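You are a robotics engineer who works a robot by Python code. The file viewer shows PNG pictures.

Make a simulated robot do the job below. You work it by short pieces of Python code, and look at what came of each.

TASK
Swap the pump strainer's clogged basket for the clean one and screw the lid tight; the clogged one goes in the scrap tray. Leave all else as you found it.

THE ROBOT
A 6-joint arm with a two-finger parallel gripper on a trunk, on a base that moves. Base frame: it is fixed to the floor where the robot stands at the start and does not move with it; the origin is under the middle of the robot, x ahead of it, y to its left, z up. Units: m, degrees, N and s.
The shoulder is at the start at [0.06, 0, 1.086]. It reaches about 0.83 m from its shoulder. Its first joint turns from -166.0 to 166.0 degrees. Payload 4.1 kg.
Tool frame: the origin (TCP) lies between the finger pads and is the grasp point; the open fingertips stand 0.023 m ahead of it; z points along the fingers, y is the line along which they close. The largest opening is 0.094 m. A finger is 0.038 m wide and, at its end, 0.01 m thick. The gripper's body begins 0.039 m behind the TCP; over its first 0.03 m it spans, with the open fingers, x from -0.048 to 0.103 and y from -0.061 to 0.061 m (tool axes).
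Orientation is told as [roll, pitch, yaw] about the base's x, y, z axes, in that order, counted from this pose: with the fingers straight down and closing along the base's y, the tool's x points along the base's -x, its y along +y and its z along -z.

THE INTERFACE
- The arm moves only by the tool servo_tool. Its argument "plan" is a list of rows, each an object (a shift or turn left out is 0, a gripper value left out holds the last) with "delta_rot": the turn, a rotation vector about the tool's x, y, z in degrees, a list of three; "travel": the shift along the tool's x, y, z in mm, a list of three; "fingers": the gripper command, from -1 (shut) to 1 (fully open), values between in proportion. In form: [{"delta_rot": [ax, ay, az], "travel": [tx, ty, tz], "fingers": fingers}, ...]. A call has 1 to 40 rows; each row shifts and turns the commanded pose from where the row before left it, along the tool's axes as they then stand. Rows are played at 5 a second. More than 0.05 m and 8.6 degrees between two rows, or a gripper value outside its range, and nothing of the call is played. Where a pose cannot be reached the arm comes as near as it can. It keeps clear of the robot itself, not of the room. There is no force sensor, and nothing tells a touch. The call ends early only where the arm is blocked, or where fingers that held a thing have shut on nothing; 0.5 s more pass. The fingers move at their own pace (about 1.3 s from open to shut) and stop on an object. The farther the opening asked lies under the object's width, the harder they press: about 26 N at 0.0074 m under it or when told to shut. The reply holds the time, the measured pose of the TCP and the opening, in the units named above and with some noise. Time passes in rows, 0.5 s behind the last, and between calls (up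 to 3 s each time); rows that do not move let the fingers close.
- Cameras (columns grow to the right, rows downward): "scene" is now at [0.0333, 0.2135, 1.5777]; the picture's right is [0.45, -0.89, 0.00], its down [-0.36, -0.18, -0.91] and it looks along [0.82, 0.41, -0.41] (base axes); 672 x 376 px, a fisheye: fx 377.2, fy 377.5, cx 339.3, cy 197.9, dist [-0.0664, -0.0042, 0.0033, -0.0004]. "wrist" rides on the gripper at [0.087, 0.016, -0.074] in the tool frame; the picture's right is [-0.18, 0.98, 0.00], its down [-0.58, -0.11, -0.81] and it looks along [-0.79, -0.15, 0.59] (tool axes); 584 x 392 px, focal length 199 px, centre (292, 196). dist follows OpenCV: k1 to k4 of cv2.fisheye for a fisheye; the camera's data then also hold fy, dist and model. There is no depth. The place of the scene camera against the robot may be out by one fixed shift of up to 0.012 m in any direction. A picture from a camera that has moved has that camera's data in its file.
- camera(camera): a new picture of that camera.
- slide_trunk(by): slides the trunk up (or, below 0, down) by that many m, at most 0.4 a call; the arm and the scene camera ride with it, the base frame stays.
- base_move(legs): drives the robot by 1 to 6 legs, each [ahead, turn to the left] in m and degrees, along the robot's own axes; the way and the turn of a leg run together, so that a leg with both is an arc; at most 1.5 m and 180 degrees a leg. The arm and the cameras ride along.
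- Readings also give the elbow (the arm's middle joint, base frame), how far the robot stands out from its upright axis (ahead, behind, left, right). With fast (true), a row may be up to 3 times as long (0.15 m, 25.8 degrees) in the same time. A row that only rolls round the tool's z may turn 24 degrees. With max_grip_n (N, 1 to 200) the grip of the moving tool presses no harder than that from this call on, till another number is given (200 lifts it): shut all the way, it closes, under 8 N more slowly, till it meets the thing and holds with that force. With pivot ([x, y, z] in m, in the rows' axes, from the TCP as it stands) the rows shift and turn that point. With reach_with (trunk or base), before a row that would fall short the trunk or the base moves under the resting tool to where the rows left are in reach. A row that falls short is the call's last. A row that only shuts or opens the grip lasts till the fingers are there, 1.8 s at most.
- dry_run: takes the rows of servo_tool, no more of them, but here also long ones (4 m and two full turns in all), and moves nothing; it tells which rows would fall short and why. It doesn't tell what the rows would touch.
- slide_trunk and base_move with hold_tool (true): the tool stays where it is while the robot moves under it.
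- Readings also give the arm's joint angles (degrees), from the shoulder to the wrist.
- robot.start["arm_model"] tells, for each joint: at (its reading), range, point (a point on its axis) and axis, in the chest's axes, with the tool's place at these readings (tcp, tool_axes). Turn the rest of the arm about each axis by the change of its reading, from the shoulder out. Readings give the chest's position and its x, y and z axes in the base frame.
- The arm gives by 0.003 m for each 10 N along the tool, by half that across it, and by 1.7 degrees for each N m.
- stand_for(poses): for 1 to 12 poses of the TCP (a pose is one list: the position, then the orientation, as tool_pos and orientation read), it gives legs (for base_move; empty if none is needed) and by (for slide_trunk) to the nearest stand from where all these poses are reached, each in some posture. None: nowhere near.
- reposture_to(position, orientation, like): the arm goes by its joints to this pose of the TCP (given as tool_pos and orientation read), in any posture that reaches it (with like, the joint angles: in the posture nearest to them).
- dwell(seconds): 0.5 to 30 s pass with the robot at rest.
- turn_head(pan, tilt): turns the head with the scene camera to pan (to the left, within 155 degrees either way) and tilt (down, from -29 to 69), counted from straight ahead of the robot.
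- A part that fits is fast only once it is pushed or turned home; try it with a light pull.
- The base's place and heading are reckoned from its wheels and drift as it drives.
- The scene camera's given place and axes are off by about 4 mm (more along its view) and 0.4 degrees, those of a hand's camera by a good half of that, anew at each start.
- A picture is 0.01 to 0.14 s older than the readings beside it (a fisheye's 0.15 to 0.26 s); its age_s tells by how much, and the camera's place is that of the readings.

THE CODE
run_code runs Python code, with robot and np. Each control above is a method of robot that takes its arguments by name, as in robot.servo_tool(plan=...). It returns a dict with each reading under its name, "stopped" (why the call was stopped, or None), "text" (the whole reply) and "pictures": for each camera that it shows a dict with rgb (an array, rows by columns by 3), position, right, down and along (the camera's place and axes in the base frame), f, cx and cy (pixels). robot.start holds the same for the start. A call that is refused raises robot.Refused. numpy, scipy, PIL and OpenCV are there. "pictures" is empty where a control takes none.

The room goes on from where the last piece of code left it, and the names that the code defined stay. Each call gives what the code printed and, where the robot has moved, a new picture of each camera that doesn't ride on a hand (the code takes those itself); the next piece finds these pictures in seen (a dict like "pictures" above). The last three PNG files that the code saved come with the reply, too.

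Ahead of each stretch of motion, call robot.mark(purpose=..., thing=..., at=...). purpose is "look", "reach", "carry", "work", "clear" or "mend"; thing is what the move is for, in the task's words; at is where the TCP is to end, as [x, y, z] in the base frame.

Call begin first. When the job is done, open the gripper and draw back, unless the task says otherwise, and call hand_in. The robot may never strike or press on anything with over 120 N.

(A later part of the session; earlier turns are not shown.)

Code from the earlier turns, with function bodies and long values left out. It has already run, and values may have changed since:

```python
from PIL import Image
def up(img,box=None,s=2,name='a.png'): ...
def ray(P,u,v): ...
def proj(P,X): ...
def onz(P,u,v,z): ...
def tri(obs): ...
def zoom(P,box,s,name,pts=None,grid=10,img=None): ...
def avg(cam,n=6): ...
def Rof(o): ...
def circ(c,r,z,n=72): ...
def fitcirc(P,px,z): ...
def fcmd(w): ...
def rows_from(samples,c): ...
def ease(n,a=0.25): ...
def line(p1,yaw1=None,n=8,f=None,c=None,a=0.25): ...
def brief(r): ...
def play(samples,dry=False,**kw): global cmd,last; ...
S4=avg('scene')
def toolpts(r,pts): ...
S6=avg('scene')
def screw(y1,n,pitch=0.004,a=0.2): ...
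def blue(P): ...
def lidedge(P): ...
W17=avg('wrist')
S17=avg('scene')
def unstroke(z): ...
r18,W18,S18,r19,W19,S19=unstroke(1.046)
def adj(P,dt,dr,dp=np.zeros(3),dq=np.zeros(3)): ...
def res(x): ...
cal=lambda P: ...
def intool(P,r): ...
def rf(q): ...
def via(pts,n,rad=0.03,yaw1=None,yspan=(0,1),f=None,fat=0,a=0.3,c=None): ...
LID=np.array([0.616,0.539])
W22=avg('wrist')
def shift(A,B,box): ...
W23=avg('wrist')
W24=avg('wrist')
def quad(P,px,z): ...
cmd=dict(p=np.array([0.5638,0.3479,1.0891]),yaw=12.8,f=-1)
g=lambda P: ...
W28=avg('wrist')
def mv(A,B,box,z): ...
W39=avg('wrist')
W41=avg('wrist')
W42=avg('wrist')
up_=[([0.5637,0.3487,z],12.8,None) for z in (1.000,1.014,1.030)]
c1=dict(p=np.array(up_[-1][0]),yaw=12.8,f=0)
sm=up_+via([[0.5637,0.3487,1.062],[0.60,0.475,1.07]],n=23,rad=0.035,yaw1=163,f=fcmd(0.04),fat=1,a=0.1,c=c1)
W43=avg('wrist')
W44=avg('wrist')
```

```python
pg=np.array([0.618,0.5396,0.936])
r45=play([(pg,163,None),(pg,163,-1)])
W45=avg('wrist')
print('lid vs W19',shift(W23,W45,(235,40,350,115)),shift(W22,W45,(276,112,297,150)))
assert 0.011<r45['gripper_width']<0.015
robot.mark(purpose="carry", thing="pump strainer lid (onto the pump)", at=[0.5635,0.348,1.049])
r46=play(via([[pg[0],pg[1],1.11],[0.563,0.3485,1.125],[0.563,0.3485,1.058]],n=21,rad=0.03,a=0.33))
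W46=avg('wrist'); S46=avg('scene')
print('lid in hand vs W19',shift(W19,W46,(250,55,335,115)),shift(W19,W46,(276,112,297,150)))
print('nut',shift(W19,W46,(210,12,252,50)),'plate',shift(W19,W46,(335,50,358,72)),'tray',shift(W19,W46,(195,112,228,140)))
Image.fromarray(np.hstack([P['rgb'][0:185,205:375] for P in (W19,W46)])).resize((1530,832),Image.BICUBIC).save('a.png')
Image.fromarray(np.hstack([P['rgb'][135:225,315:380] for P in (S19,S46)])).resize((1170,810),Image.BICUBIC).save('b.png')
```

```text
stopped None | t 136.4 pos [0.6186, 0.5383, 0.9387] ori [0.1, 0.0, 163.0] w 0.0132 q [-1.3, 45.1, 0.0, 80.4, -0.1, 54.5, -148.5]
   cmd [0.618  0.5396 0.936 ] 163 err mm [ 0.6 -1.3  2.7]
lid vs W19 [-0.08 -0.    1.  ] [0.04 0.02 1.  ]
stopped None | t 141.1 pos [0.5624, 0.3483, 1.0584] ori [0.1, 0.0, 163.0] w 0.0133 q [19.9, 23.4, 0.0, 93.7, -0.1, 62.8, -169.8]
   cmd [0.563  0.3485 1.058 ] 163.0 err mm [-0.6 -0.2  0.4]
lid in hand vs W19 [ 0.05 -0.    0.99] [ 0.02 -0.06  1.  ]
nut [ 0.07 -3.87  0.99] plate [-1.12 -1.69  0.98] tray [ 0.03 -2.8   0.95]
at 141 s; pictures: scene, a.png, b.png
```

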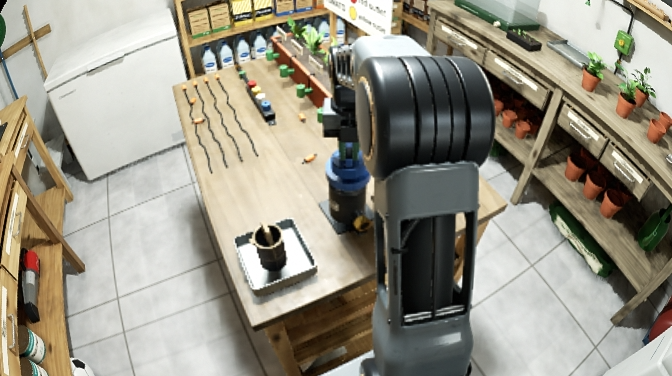

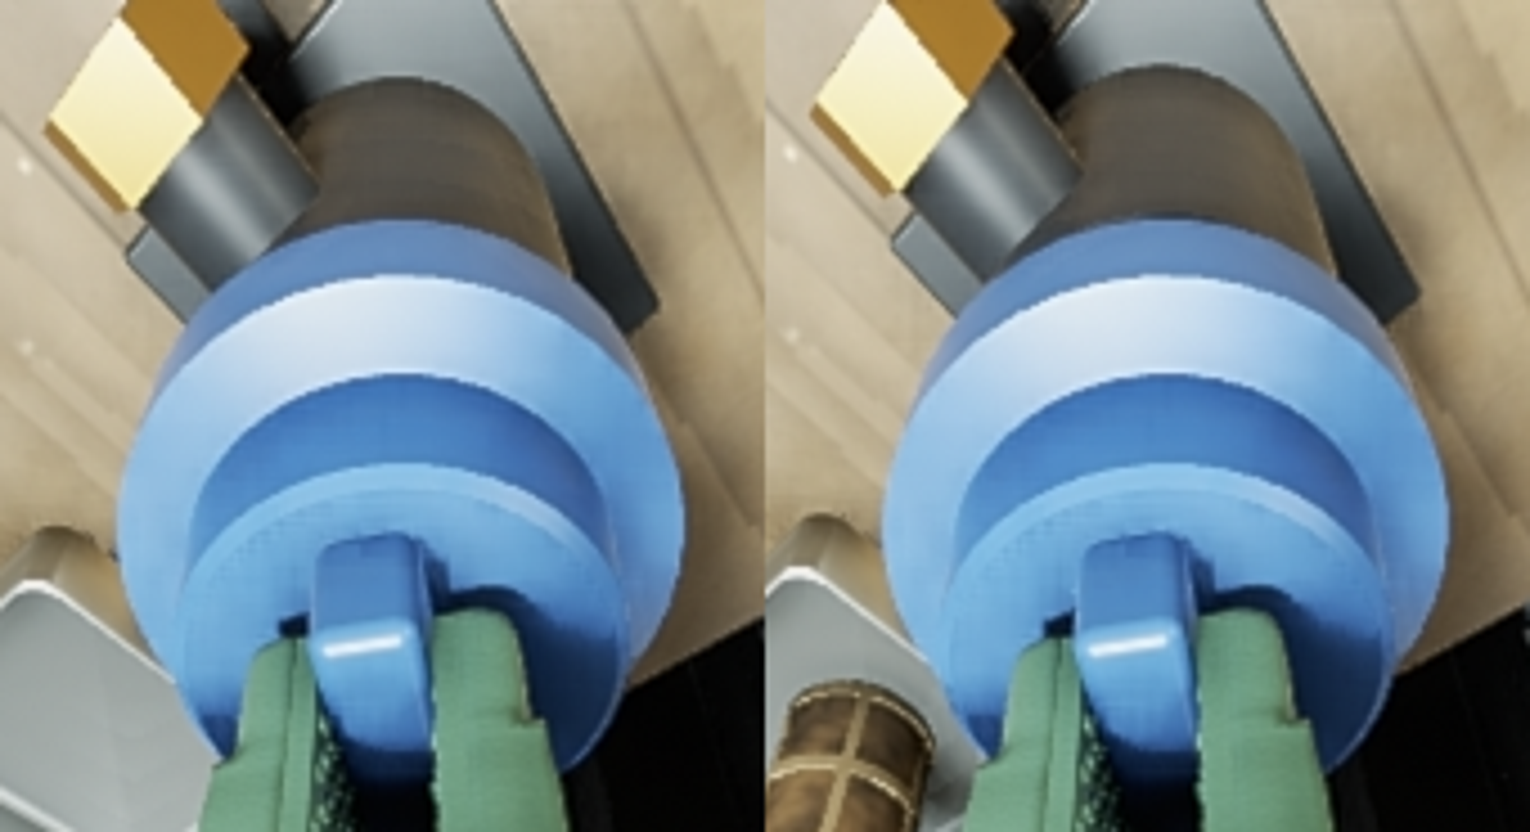

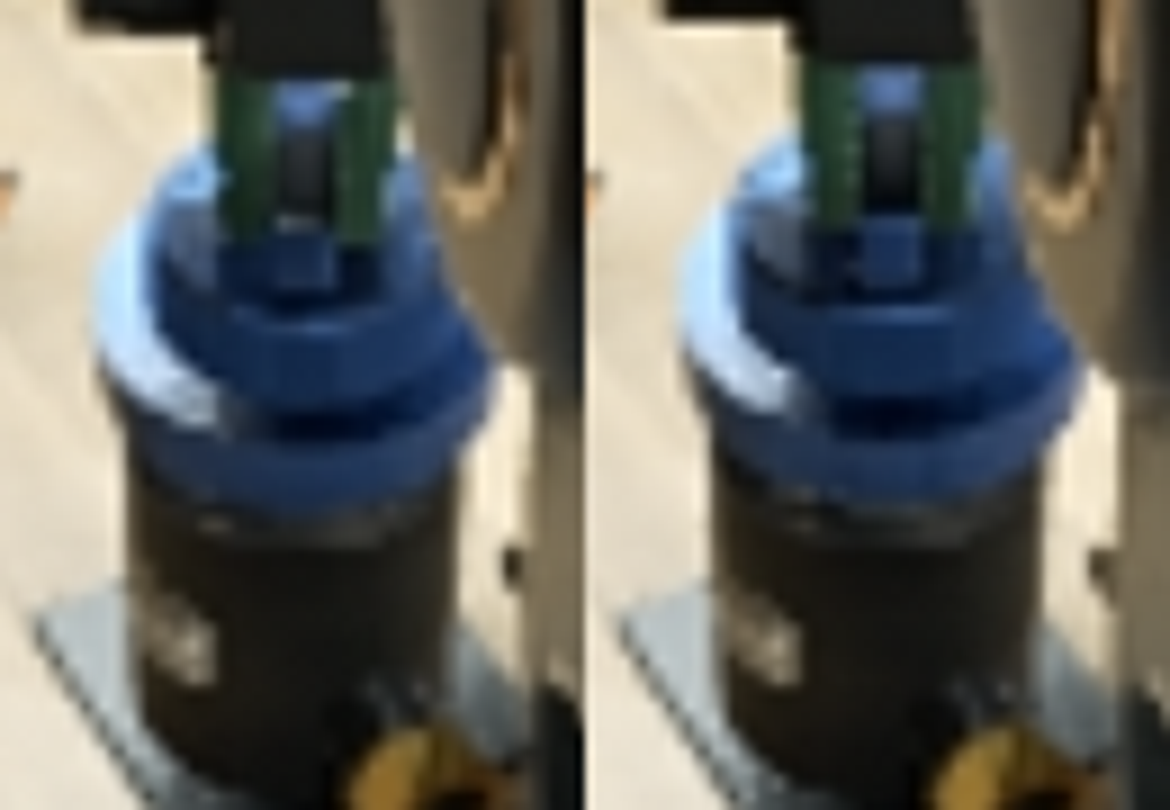

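```python
r47=play(line([0.5637,0.3484,1.046],n=5,a=0.3))
W47=avg('wrist'); S47=avg('scene')
print('lid in hand',shift(W46,W47,(250,55,335,115)),'edge',lidedge(S47),'(S17 193.9 = 1051 deg)')
print('vs W17 nut',shift(W17,W47,(210,12,252,50)),'plate',shift(W17,W47,(335,50,358,72)))
Image.fromarray(np.hstack([P['rgb'][135:225,315:380] for P in (S17,S47)])).resize((1170,810),Image.BICUBIC).save('b.png')
```

```text
stopped None | t 142.2 pos [0.5639, 0.3477, 1.0481] ori [0.0, 0.0, 163.0] w 0.0133 q [19.9, 24.3, 0.0, 94.5, 0.0, 61.3, -169.8]
   cmd [0.5637 0.3484 1.046 ] 163.0 err mm [ 0.2 -0.7  2.1]
lid in hand [ 0.04 -0.03  0.99] edge 193.2 (S17 193.9 = 1051 deg)
vs W17 nut [0.51 1.04 0.98] plate [0.01 0.87 1.  ]
at 142 s; pictures: scene, b.png
```

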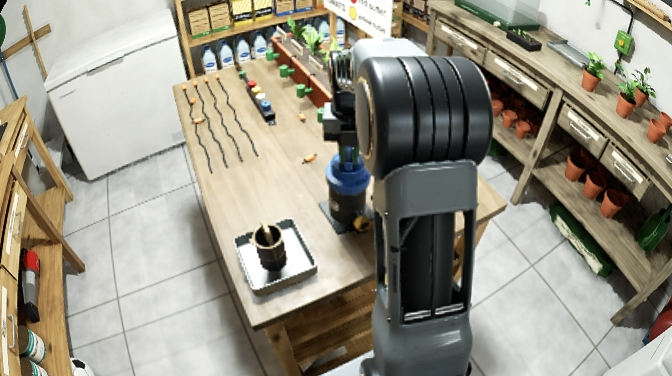

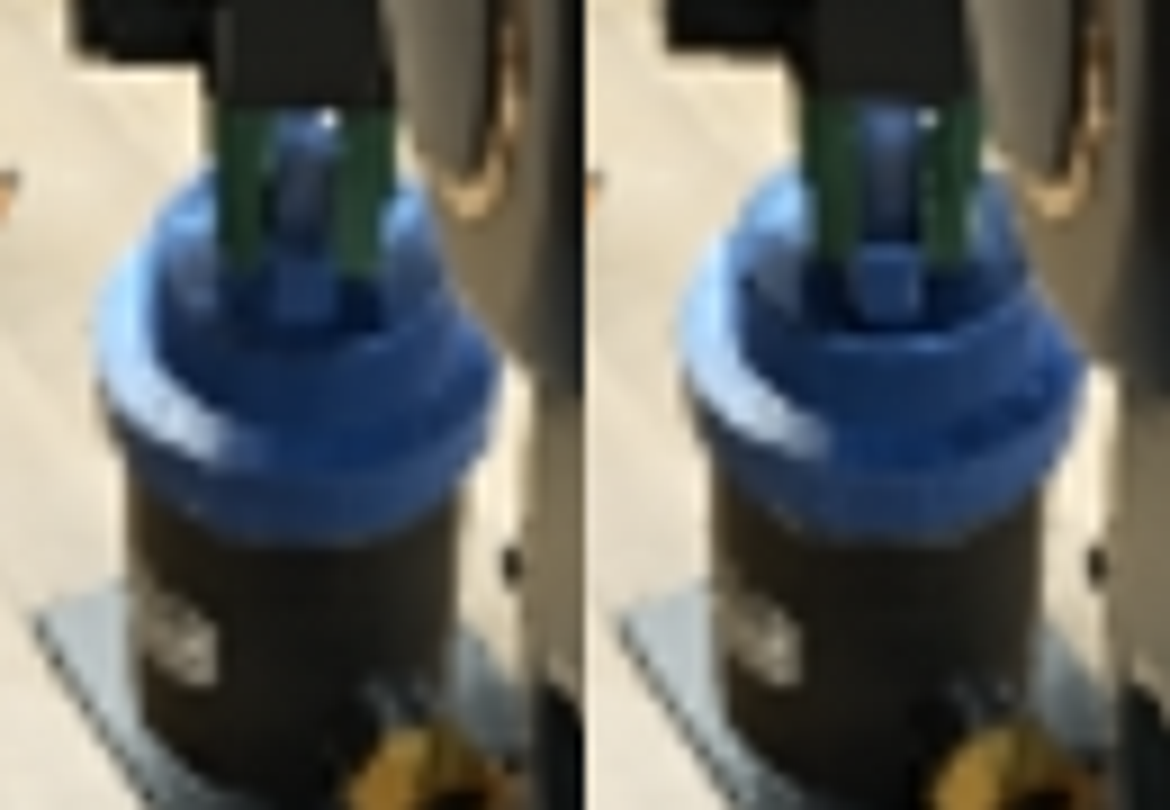

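```python
robot.mark(purpose="work", thing="pump strainer lid (screw on)", at=[0.5635,0.348,1.044])
r48=play(line([0.5628,0.3486,1.0415],-174,n=26,a=0.18))
W48=avg('wrist'); S48=avg('scene')
print('lid in hand',shift(W47,W48,(250,55,335,115)),'edge',lidedge(S48))
Image.fromarray(np.hstack([P['rgb'][135:225,315:380] for P in (S47,S48)])).resize((1170,810),Image.BICUBIC).save('b.png')
zoom(W48,(150,0,440,260),3.5,'a.png')
```

```text
stopped None | t 147.8 pos [0.5634, 0.3482, 1.0439] ori [0.1, 0.0, -174.1] w 0.0133 q [19.9, 24.6, 0.0, 94.7, 0.0, 60.8, 167.2]
   cmd [0.5628 0.3486 1.0415] -174.0 err mm [ 0.6 -0.4  2.4]
lid in hand [-0.19 -0.02  0.92] edge 195.02
at 148 s; pictures: scene, b.png, a.png
```

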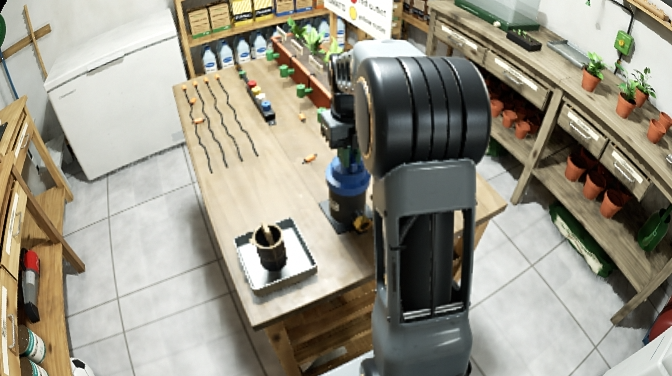

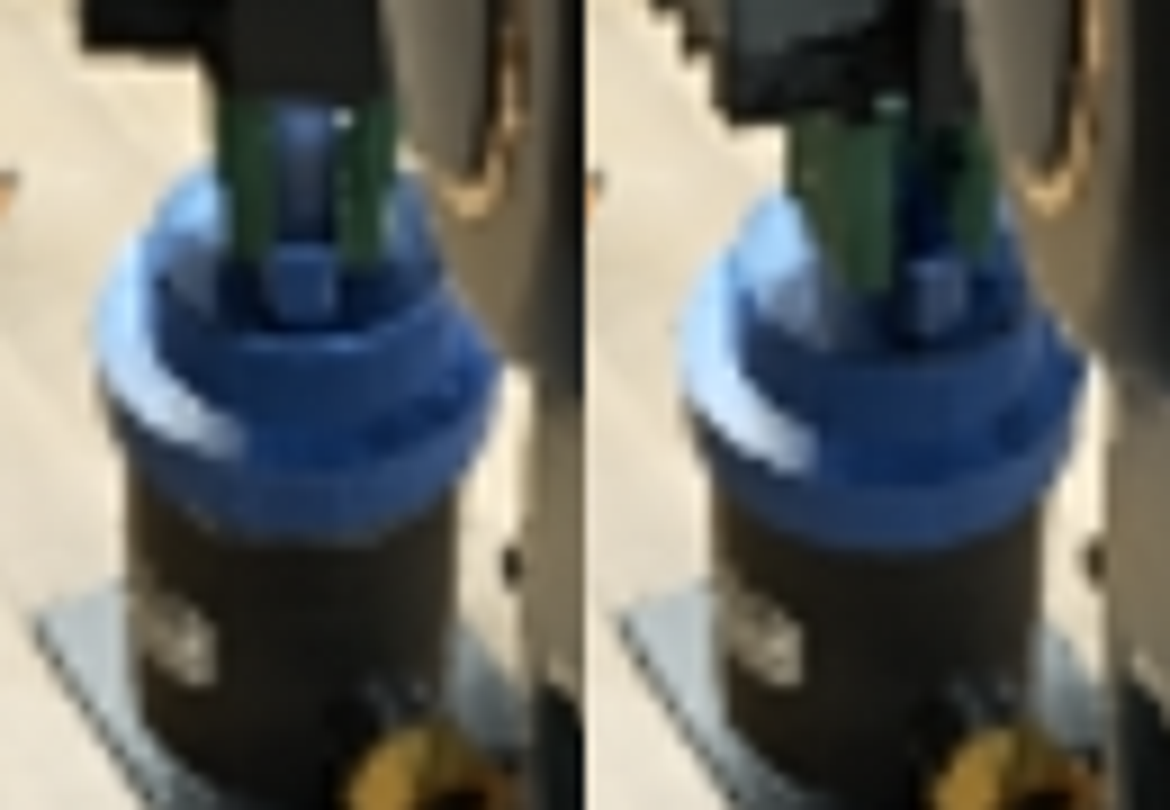

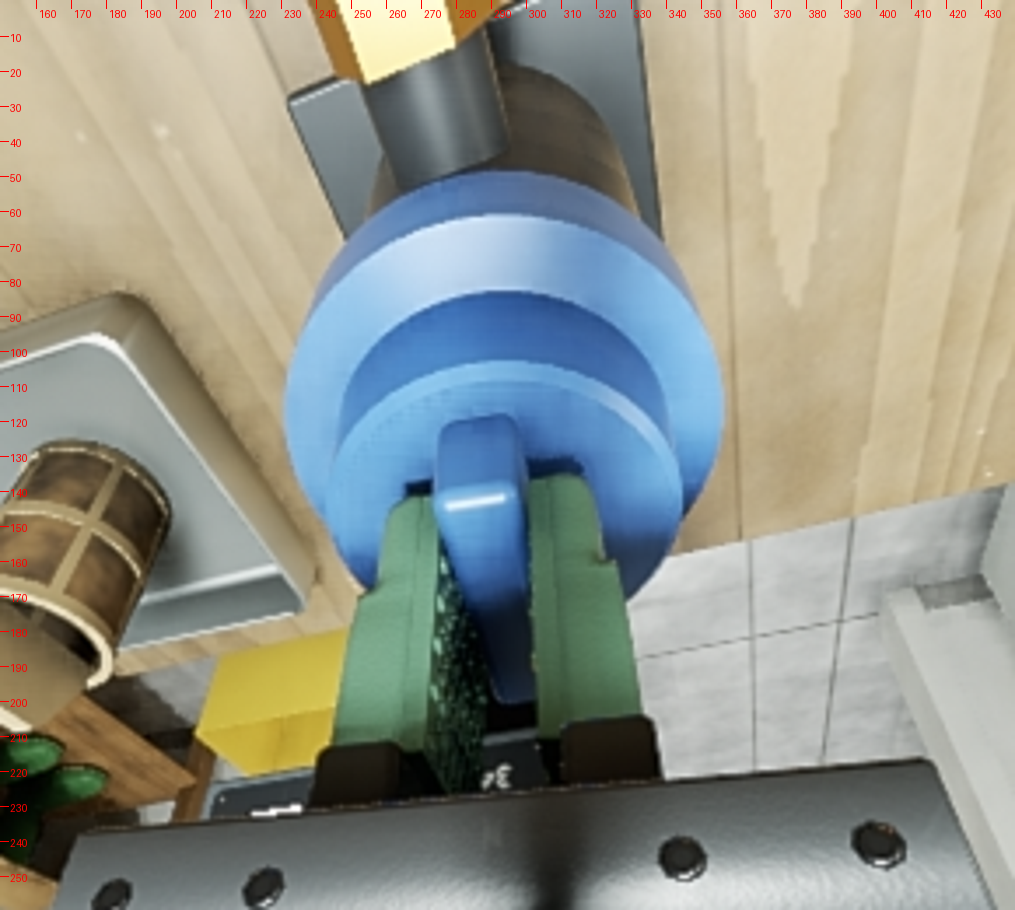

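```python
def regrip(z):
    y=cmd['yaw']
    sm=[(cmd['p'],y,fcmd(0.072))]+line([0.5630,0.3484,z],y+180,n=11,a=0.2)
    sm+=[(sm[-1][0],y+180,-1)]
    r=play(sm); assert r['stopped'] is None and 0.011<r['gripper_width']<0.015
    return r
z=1.0428
for k in range(3):
    robot.mark(purpose="work", thing="pump strainer lid (regrip and screw on)", at=[0.5635,0.348,round(z-0.001,3)])
    regrip(z); z-=0.002
    r=play(line([0.5630,0.3486,z],-174,n=14,a=0.2))
    Wk=avg('wrist'); Sk=avg('scene'); sh=shift(W48,Wk,(276,112,297,150))
    print('rib in hand',sh,'edge',lidedge(Sk))
    if r['stopped'] or abs(r['orientation'][2]+174)>0.8 or r['gripper_width']>0.0145: break
r49=r;W49=Wk;S49=Sk
Image.fromarray(np.hstack([P['rgb'][135:225,315:380] for P in (S6,S49)])).resize((1170,810),Image.BICUBIC).save('b.png')
zoom(W49,(150,0,440,260),3.5,'a.png')
```

```text
stopped None | t 152.9 pos [0.5623, 0.349, 1.043] ori [0.0, 0.1, 6.1] w 0.0133 q [19.9, 24.5, 0.0, 94.9, 0.0, 60.6, -13.0]
   cmd [0.563  0.3484 1.0428] 6.0 err mm [-0.7  0.6  0.2]
stopped None | t 156.1 pos [0.5621, 0.3476, 1.041] ori [0.1, 0.0, -174.3] w 0.0131 q [19.9, 24.7, 0.0, 95.1, 0.0, 60.2, 167.3]
   cmd [0.563  0.3486 1.0408] -174.0 err mm [-0.9 -1.   0.2]
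rib in hand [-0.42  0.77  0.98] edge 195.62
stopped None | t 161.2 pos [0.5617, 0.3475, 1.041] ori [0.2, -0.1, 6.2] w 0.0137 q [20.1, 24.7, 0.0, 95.1, 0.3, 60.2, -13.4]
   cmd [0.563  0.3484 1.0408] 6.0 err mm [-1.3 -0.9  0.2]
stopped None | t 164.4 pos [0.5634, 0.3485, 1.0406] ori [0.0, -0.1, -174.0] w 0.0131 q [19.9, 24.9, 0.0, 95.1, 0.0, 60.1, 167.3]
   cmd [0.563  0.3486 1.0388] -174.0 err mm [ 0.4 -0.1  1.8]
rib in hand [-0.05  1.04  0.99] edge 196.37
stopped None | t 169.7 pos [0.564, 0.3471, 1.0395] ori [0.2, 0.3, 6.2] w 0.0131 q [20.0, 25.1, 0.0, 94.9, 0.1, 60.3, -13.1]
   cmd [0.563  0.3484 1.0388] 6.0 err mm [ 1.  -1.3  0.7]
stopped None | t 172.9 pos [0.5629, 0.3483, 1.0363] ori [-0.2, 0.2, -173.8] w 0.0133 q [20.1, 24.9, 0.0, 95.6, 0.3, 59.3, 166.8]
   cmd [0.563  0.3486 1.0368] -174.0 err mm [-0.1 -0.3 -0.5]
rib in hand [-0.54  0.94  0.98] edge 196.97
at 173 s; pictures: scene, b.png, a.png
```

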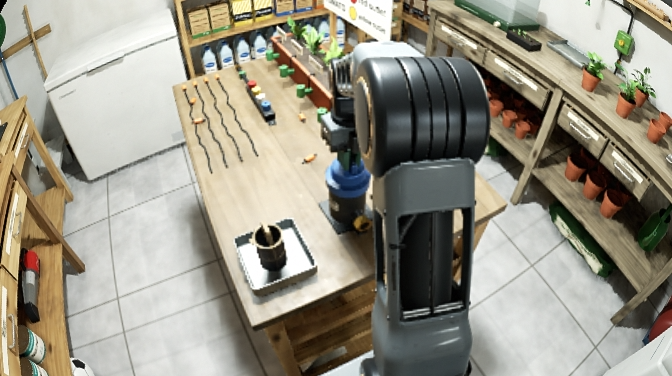

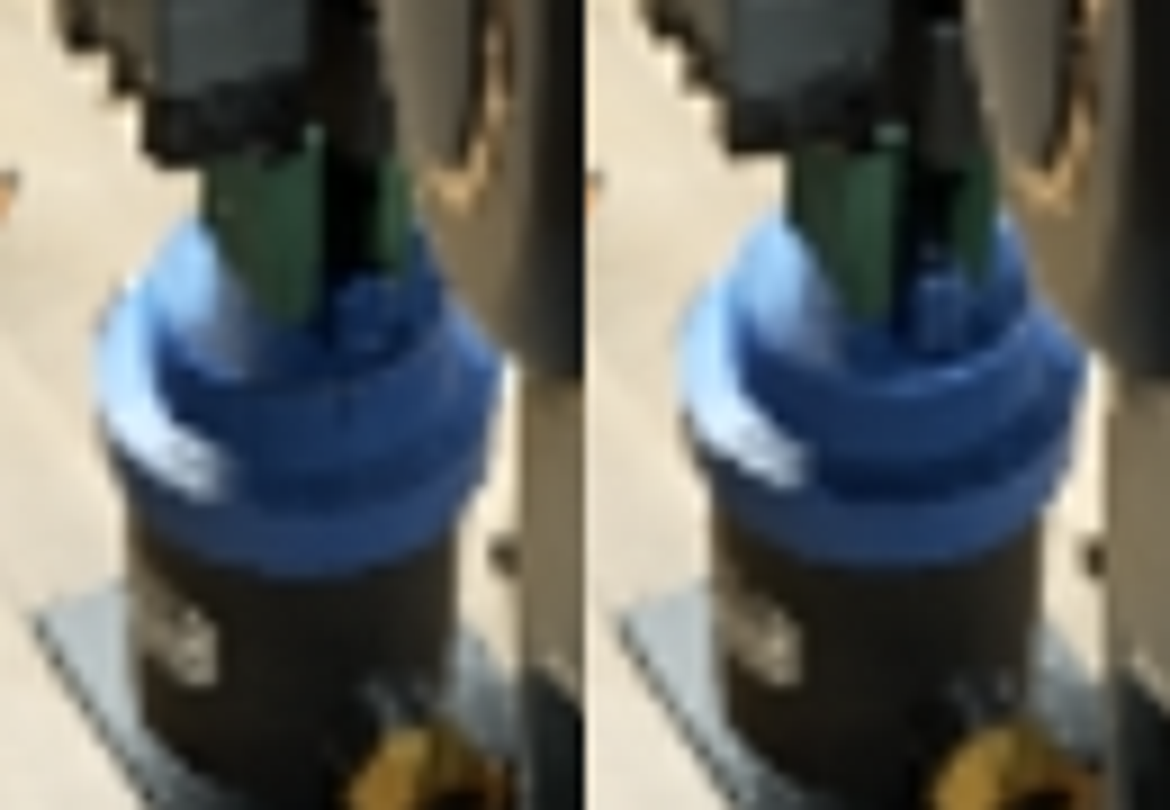

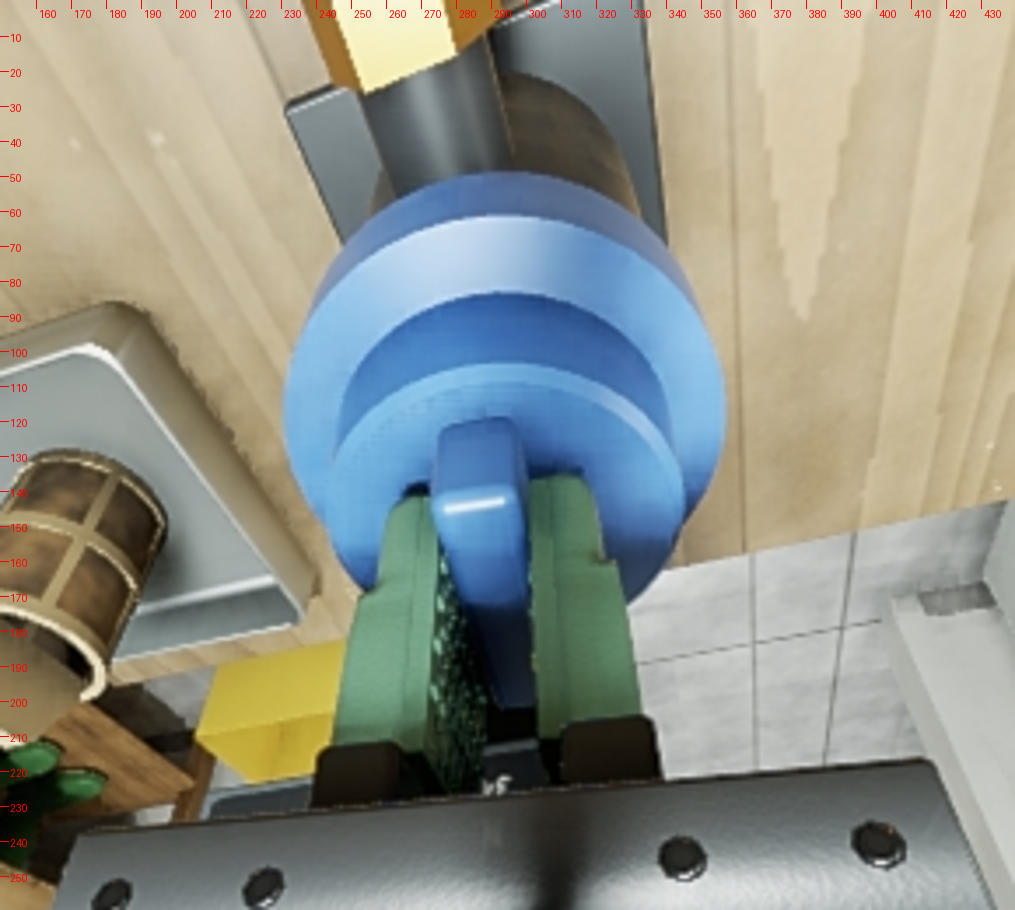

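```python
robot.mark(purpose="work", thing="pump strainer lid (regrip and screw on)", at=[0.5635,0.348,1.036])
regrip(1.0372)
sm=line([0.5630,0.3486,1.0352],-174,n=18,a=0.35)
r50=play(sm)
W50=avg('wrist'); S50=avg('scene')
print('rib in hand',shift(W48,W50,(276,112,297,150)),'edge',lidedge(S50))
zoom(W50,(150,0,440,260),3.5,'a.png')
```

```text
stopped None | t 177.8 pos [0.5629, 0.3483, 1.0376] ori [0.1, 0.2, 6.0] w 0.0135 q [20.0, 25.2, 0.0, 95.2, 0.1, 59.9, -13.0]
   cmd [0.563  0.3484 1.0372] 6.0 err mm [-0.1 -0.1  0.4]
stopped None | t 181.7 pos [0.564, 0.3476, 1.0351] ori [-0.2, 0.2, -173.7] w 0.0133 q [20.1, 25.1, 0.0, 95.7, 0.3, 59.0, 166.6]
   cmd [0.563  0.3486 1.0352] -174.0 err mm [ 1.  -1.  -0.1]
rib in hand [-0.77  1.78  0.97] edge 197.69
at 182 s; pictures: scene, a.png
```

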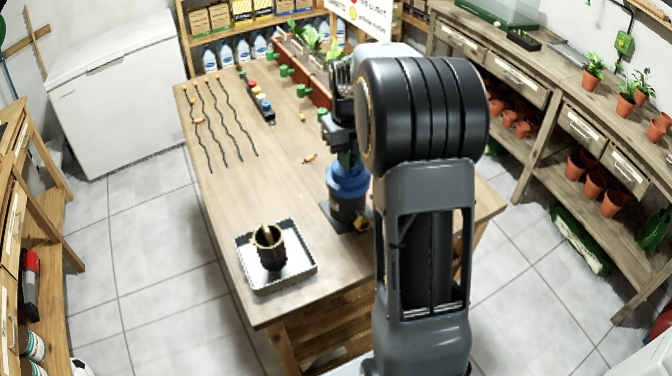

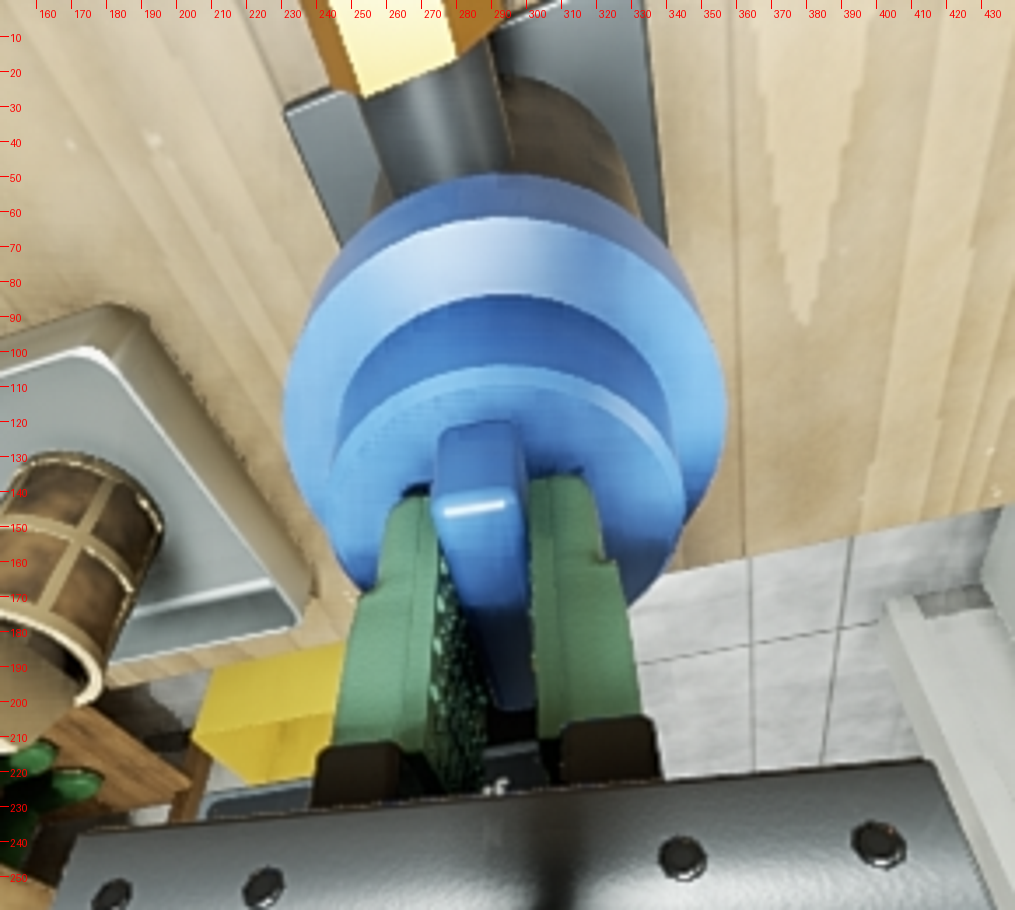

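```python
robot.mark(purpose="work", thing="pump strainer lid (tighten)", at=[0.5635,0.348,1.036])
r51=regrip(1.0357); W51=avg('wrist')
log=[]
for k in range(8):
    y=cmd['yaw']; p=cmd['p'].copy()
    r=play([(p-[0,0,0.004*d/360],y-d,None) for d in (4,8,12)])
    Wk=avg('wrist',3); Sk=avg('scene',4); sh=shift(W51,Wk,(276,112,297,150)); lag=r['orientation'][2]-cmd['yaw']
    print('   lag',round(lag,2),'rib',sh,'edge',lidedge(Sk))
    if r['stopped'] or lag>0.9 or r['gripper_width']>0.0145 or abs(sh[0])>2: break
r52=r;W52=Wk;S52=Sk
Image.fromarray(np.hstack([g(P)[30:215,215:375] for P in (W51,W52)]).astype(np.uint8)).resize((1440,832),Image.BICUBIC).save('a.png')
```

```text
stopped None | t 186.9 pos [0.5633, 0.3483, 1.0359] ori [0.2, 0.1, 5.7] w 0.0133 q [20.0, 25.2, 0.0, 95.4, 0.3, 59.6, -12.8]
   cmd [0.563  0.3484 1.0357] 6.0 err mm [ 0.3 -0.1  0.2]
stopped None | t 187.9 pos [0.5633, 0.3483, 1.0358] ori [0.2, 0.2, -5.5] w 0.0133 q [20.1, 25.2, 0.0, 95.4, 0.3, 59.5, -1.6]
   cmd [0.563  0.3484 1.0356] -6.0 err mm [ 0.3 -0.1  0.2]
   lag 0.5 rib [ 0.11 -0.04  0.99] edge 197.78
stopped None | t 188.8 pos [0.5633, 0.3483, 1.0357] ori [0.2, 0.1, -17.3] w 0.0133 q [20.1, 25.2, 0.0, 95.5, 0.3, 59.4, 10.1]
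   cmd [0.563  0.3484 1.0354] -18.0 err mm [ 0.3 -0.1  0.3]
   lag 0.7 rib [ 0.04 -0.2   0.94] edge 197.84
stopped None | t 190.1 pos [0.5633, 0.3484, 1.0358] ori [0.0, 0.1, -27.7] w 0.0199 q [19.9, 25.2, 0.0, 95.5, 0.0, 59.4, 20.8]
   cmd [0.563  0.3484 1.0353] -30.0 err mm [0.3 0.  0.5]
   lag 2.3 rib [-6.52  1.03  0.75] edge 197.85
at 190 s; pictures: scene, a.png
```

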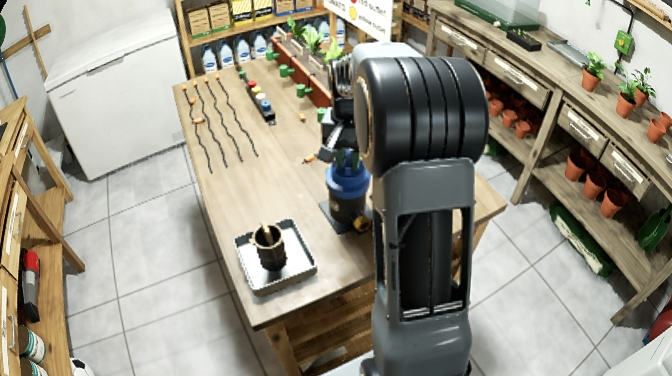

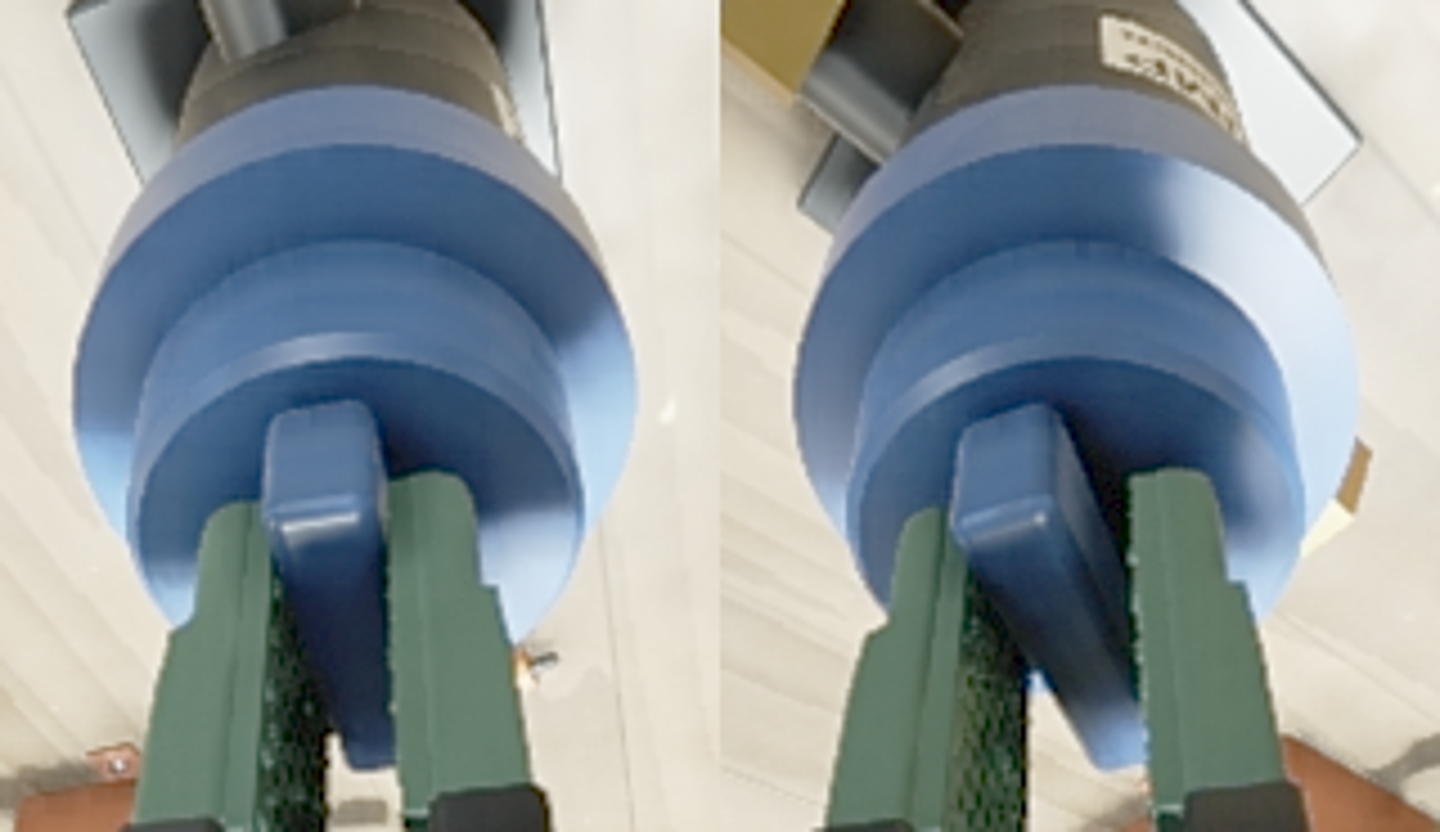

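```python
robot.mark(purpose="clear", thing="pump strainer lid", at=[0.47,0.32,1.14])
r=play([(cmd['p'],-28,fcmd(0.06)),(cmd['p'],-28,fcmd(0.06)),(cmd['p'],-28,None)]+via([[0.563,0.3484,1.11],[0.47,0.32,1.14]],n=11,rad=0.04,yaw1=-28,f=1.0,fat=3,a=0.35,c=dict(p=cmd['p'].copy(),yaw=-28,f=0)))
WF=avg('wrist'); SF=avg('scene')
print('edge',lidedge(SF),'start',lidedge(S4),lidedge(S6))
zoom(WF,(0,0,584,392),2.2,'a.png',grid=0)
zoom(SF,(160,20,440,320),3.5,'b.png',grid=0)
Image.fromarray(np.hstack([P['rgb'][30:310,165:385] for P in (S4,SF)])).resize((1540,980),Image.BICUBIC).save('c.png')
```

```text
stopped None | t 194.1 pos [0.4709, 0.3183, 1.1388] ori [-0.1, 0.1, -28.1] w 0.0934 q [25.9, 4.1, 0.0, 105.4, 0.0, 70.6, 15.3]
   cmd [0.47 0.32 1.14] -28.0 err mm [ 0.9 -1.7 -1.2]
edge 197.85 start 197.85 197.8
at 194 s; pictures: scene, a.png, b.png, c.png
```

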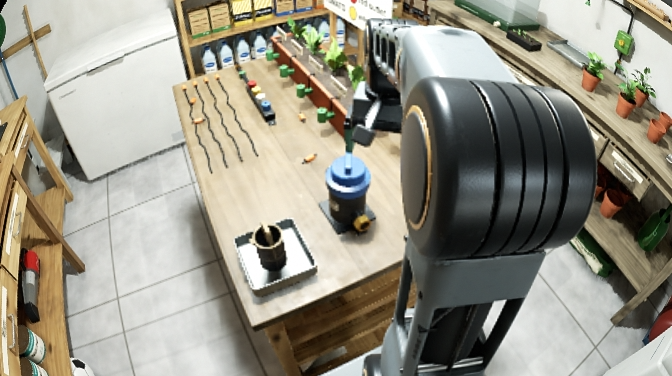

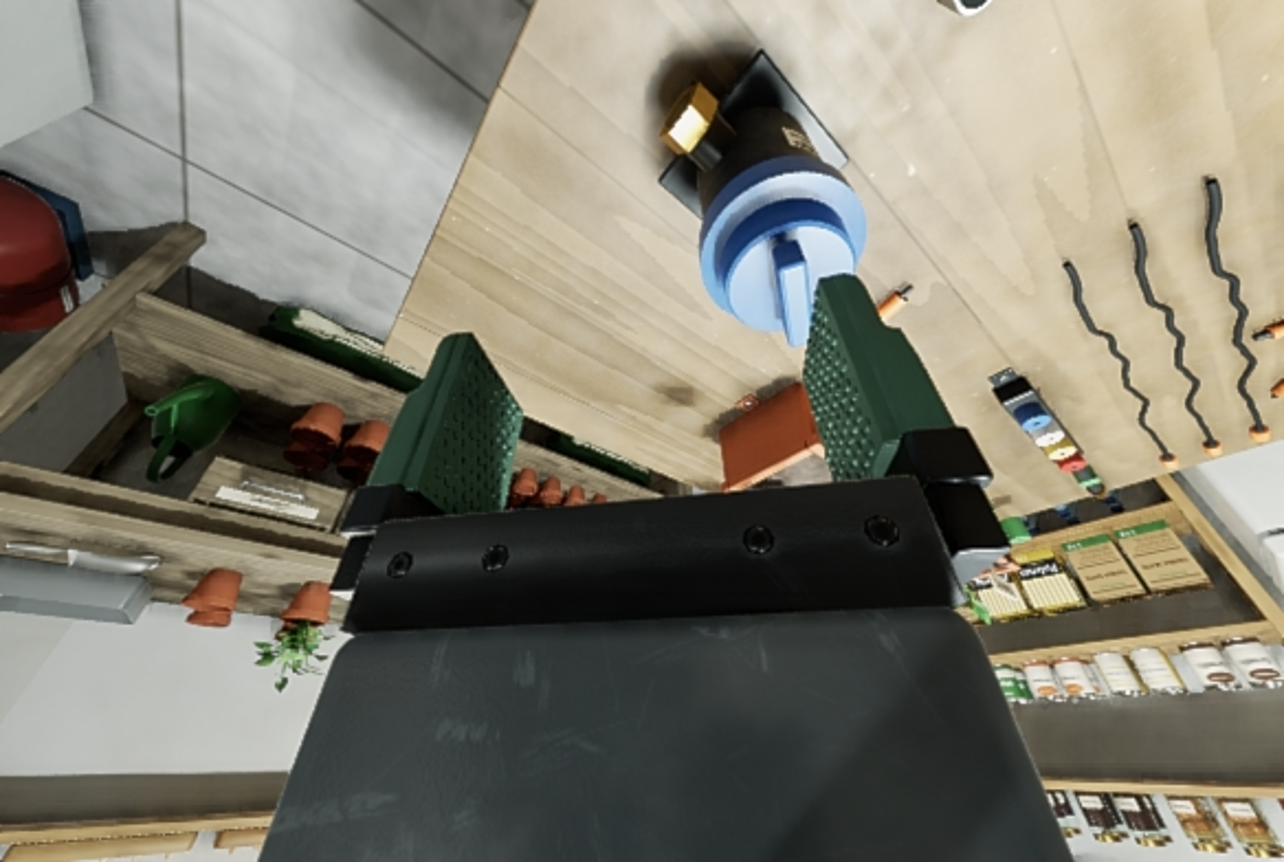

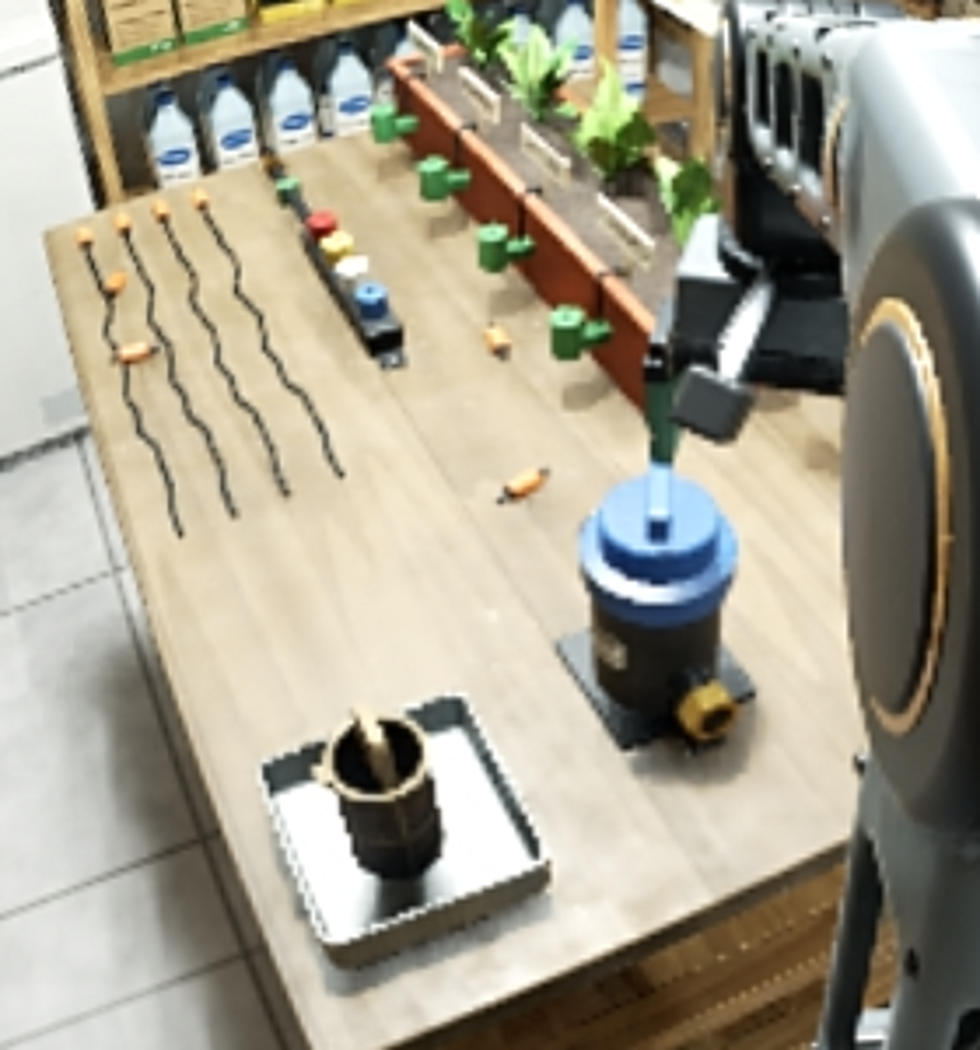

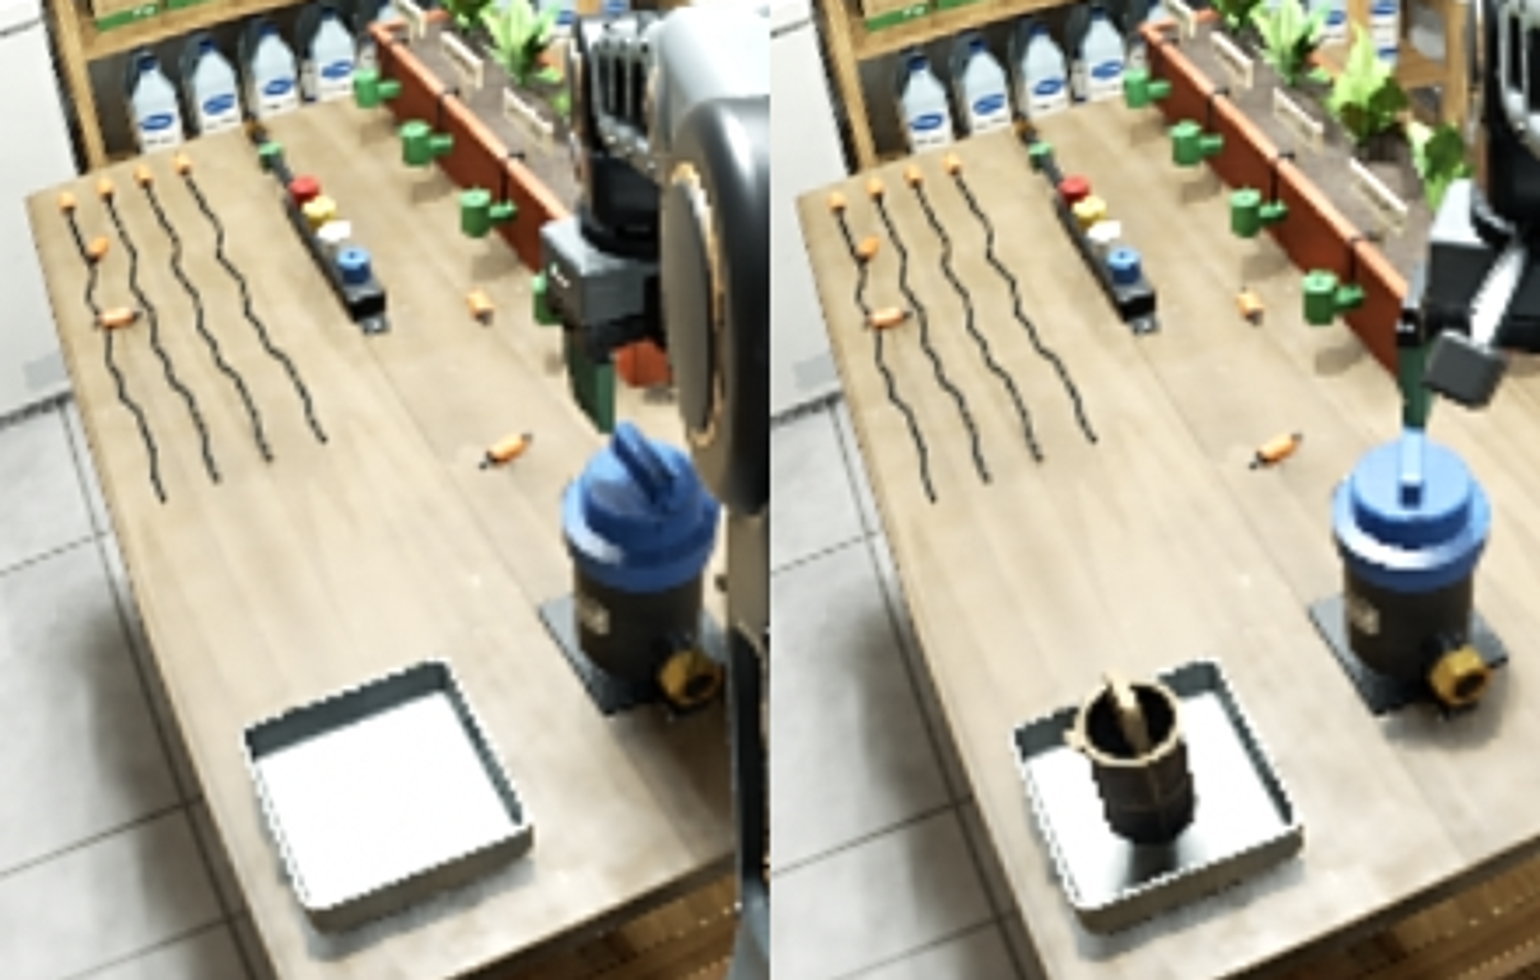

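Request:
hand_in()

```text
Handed in.
```

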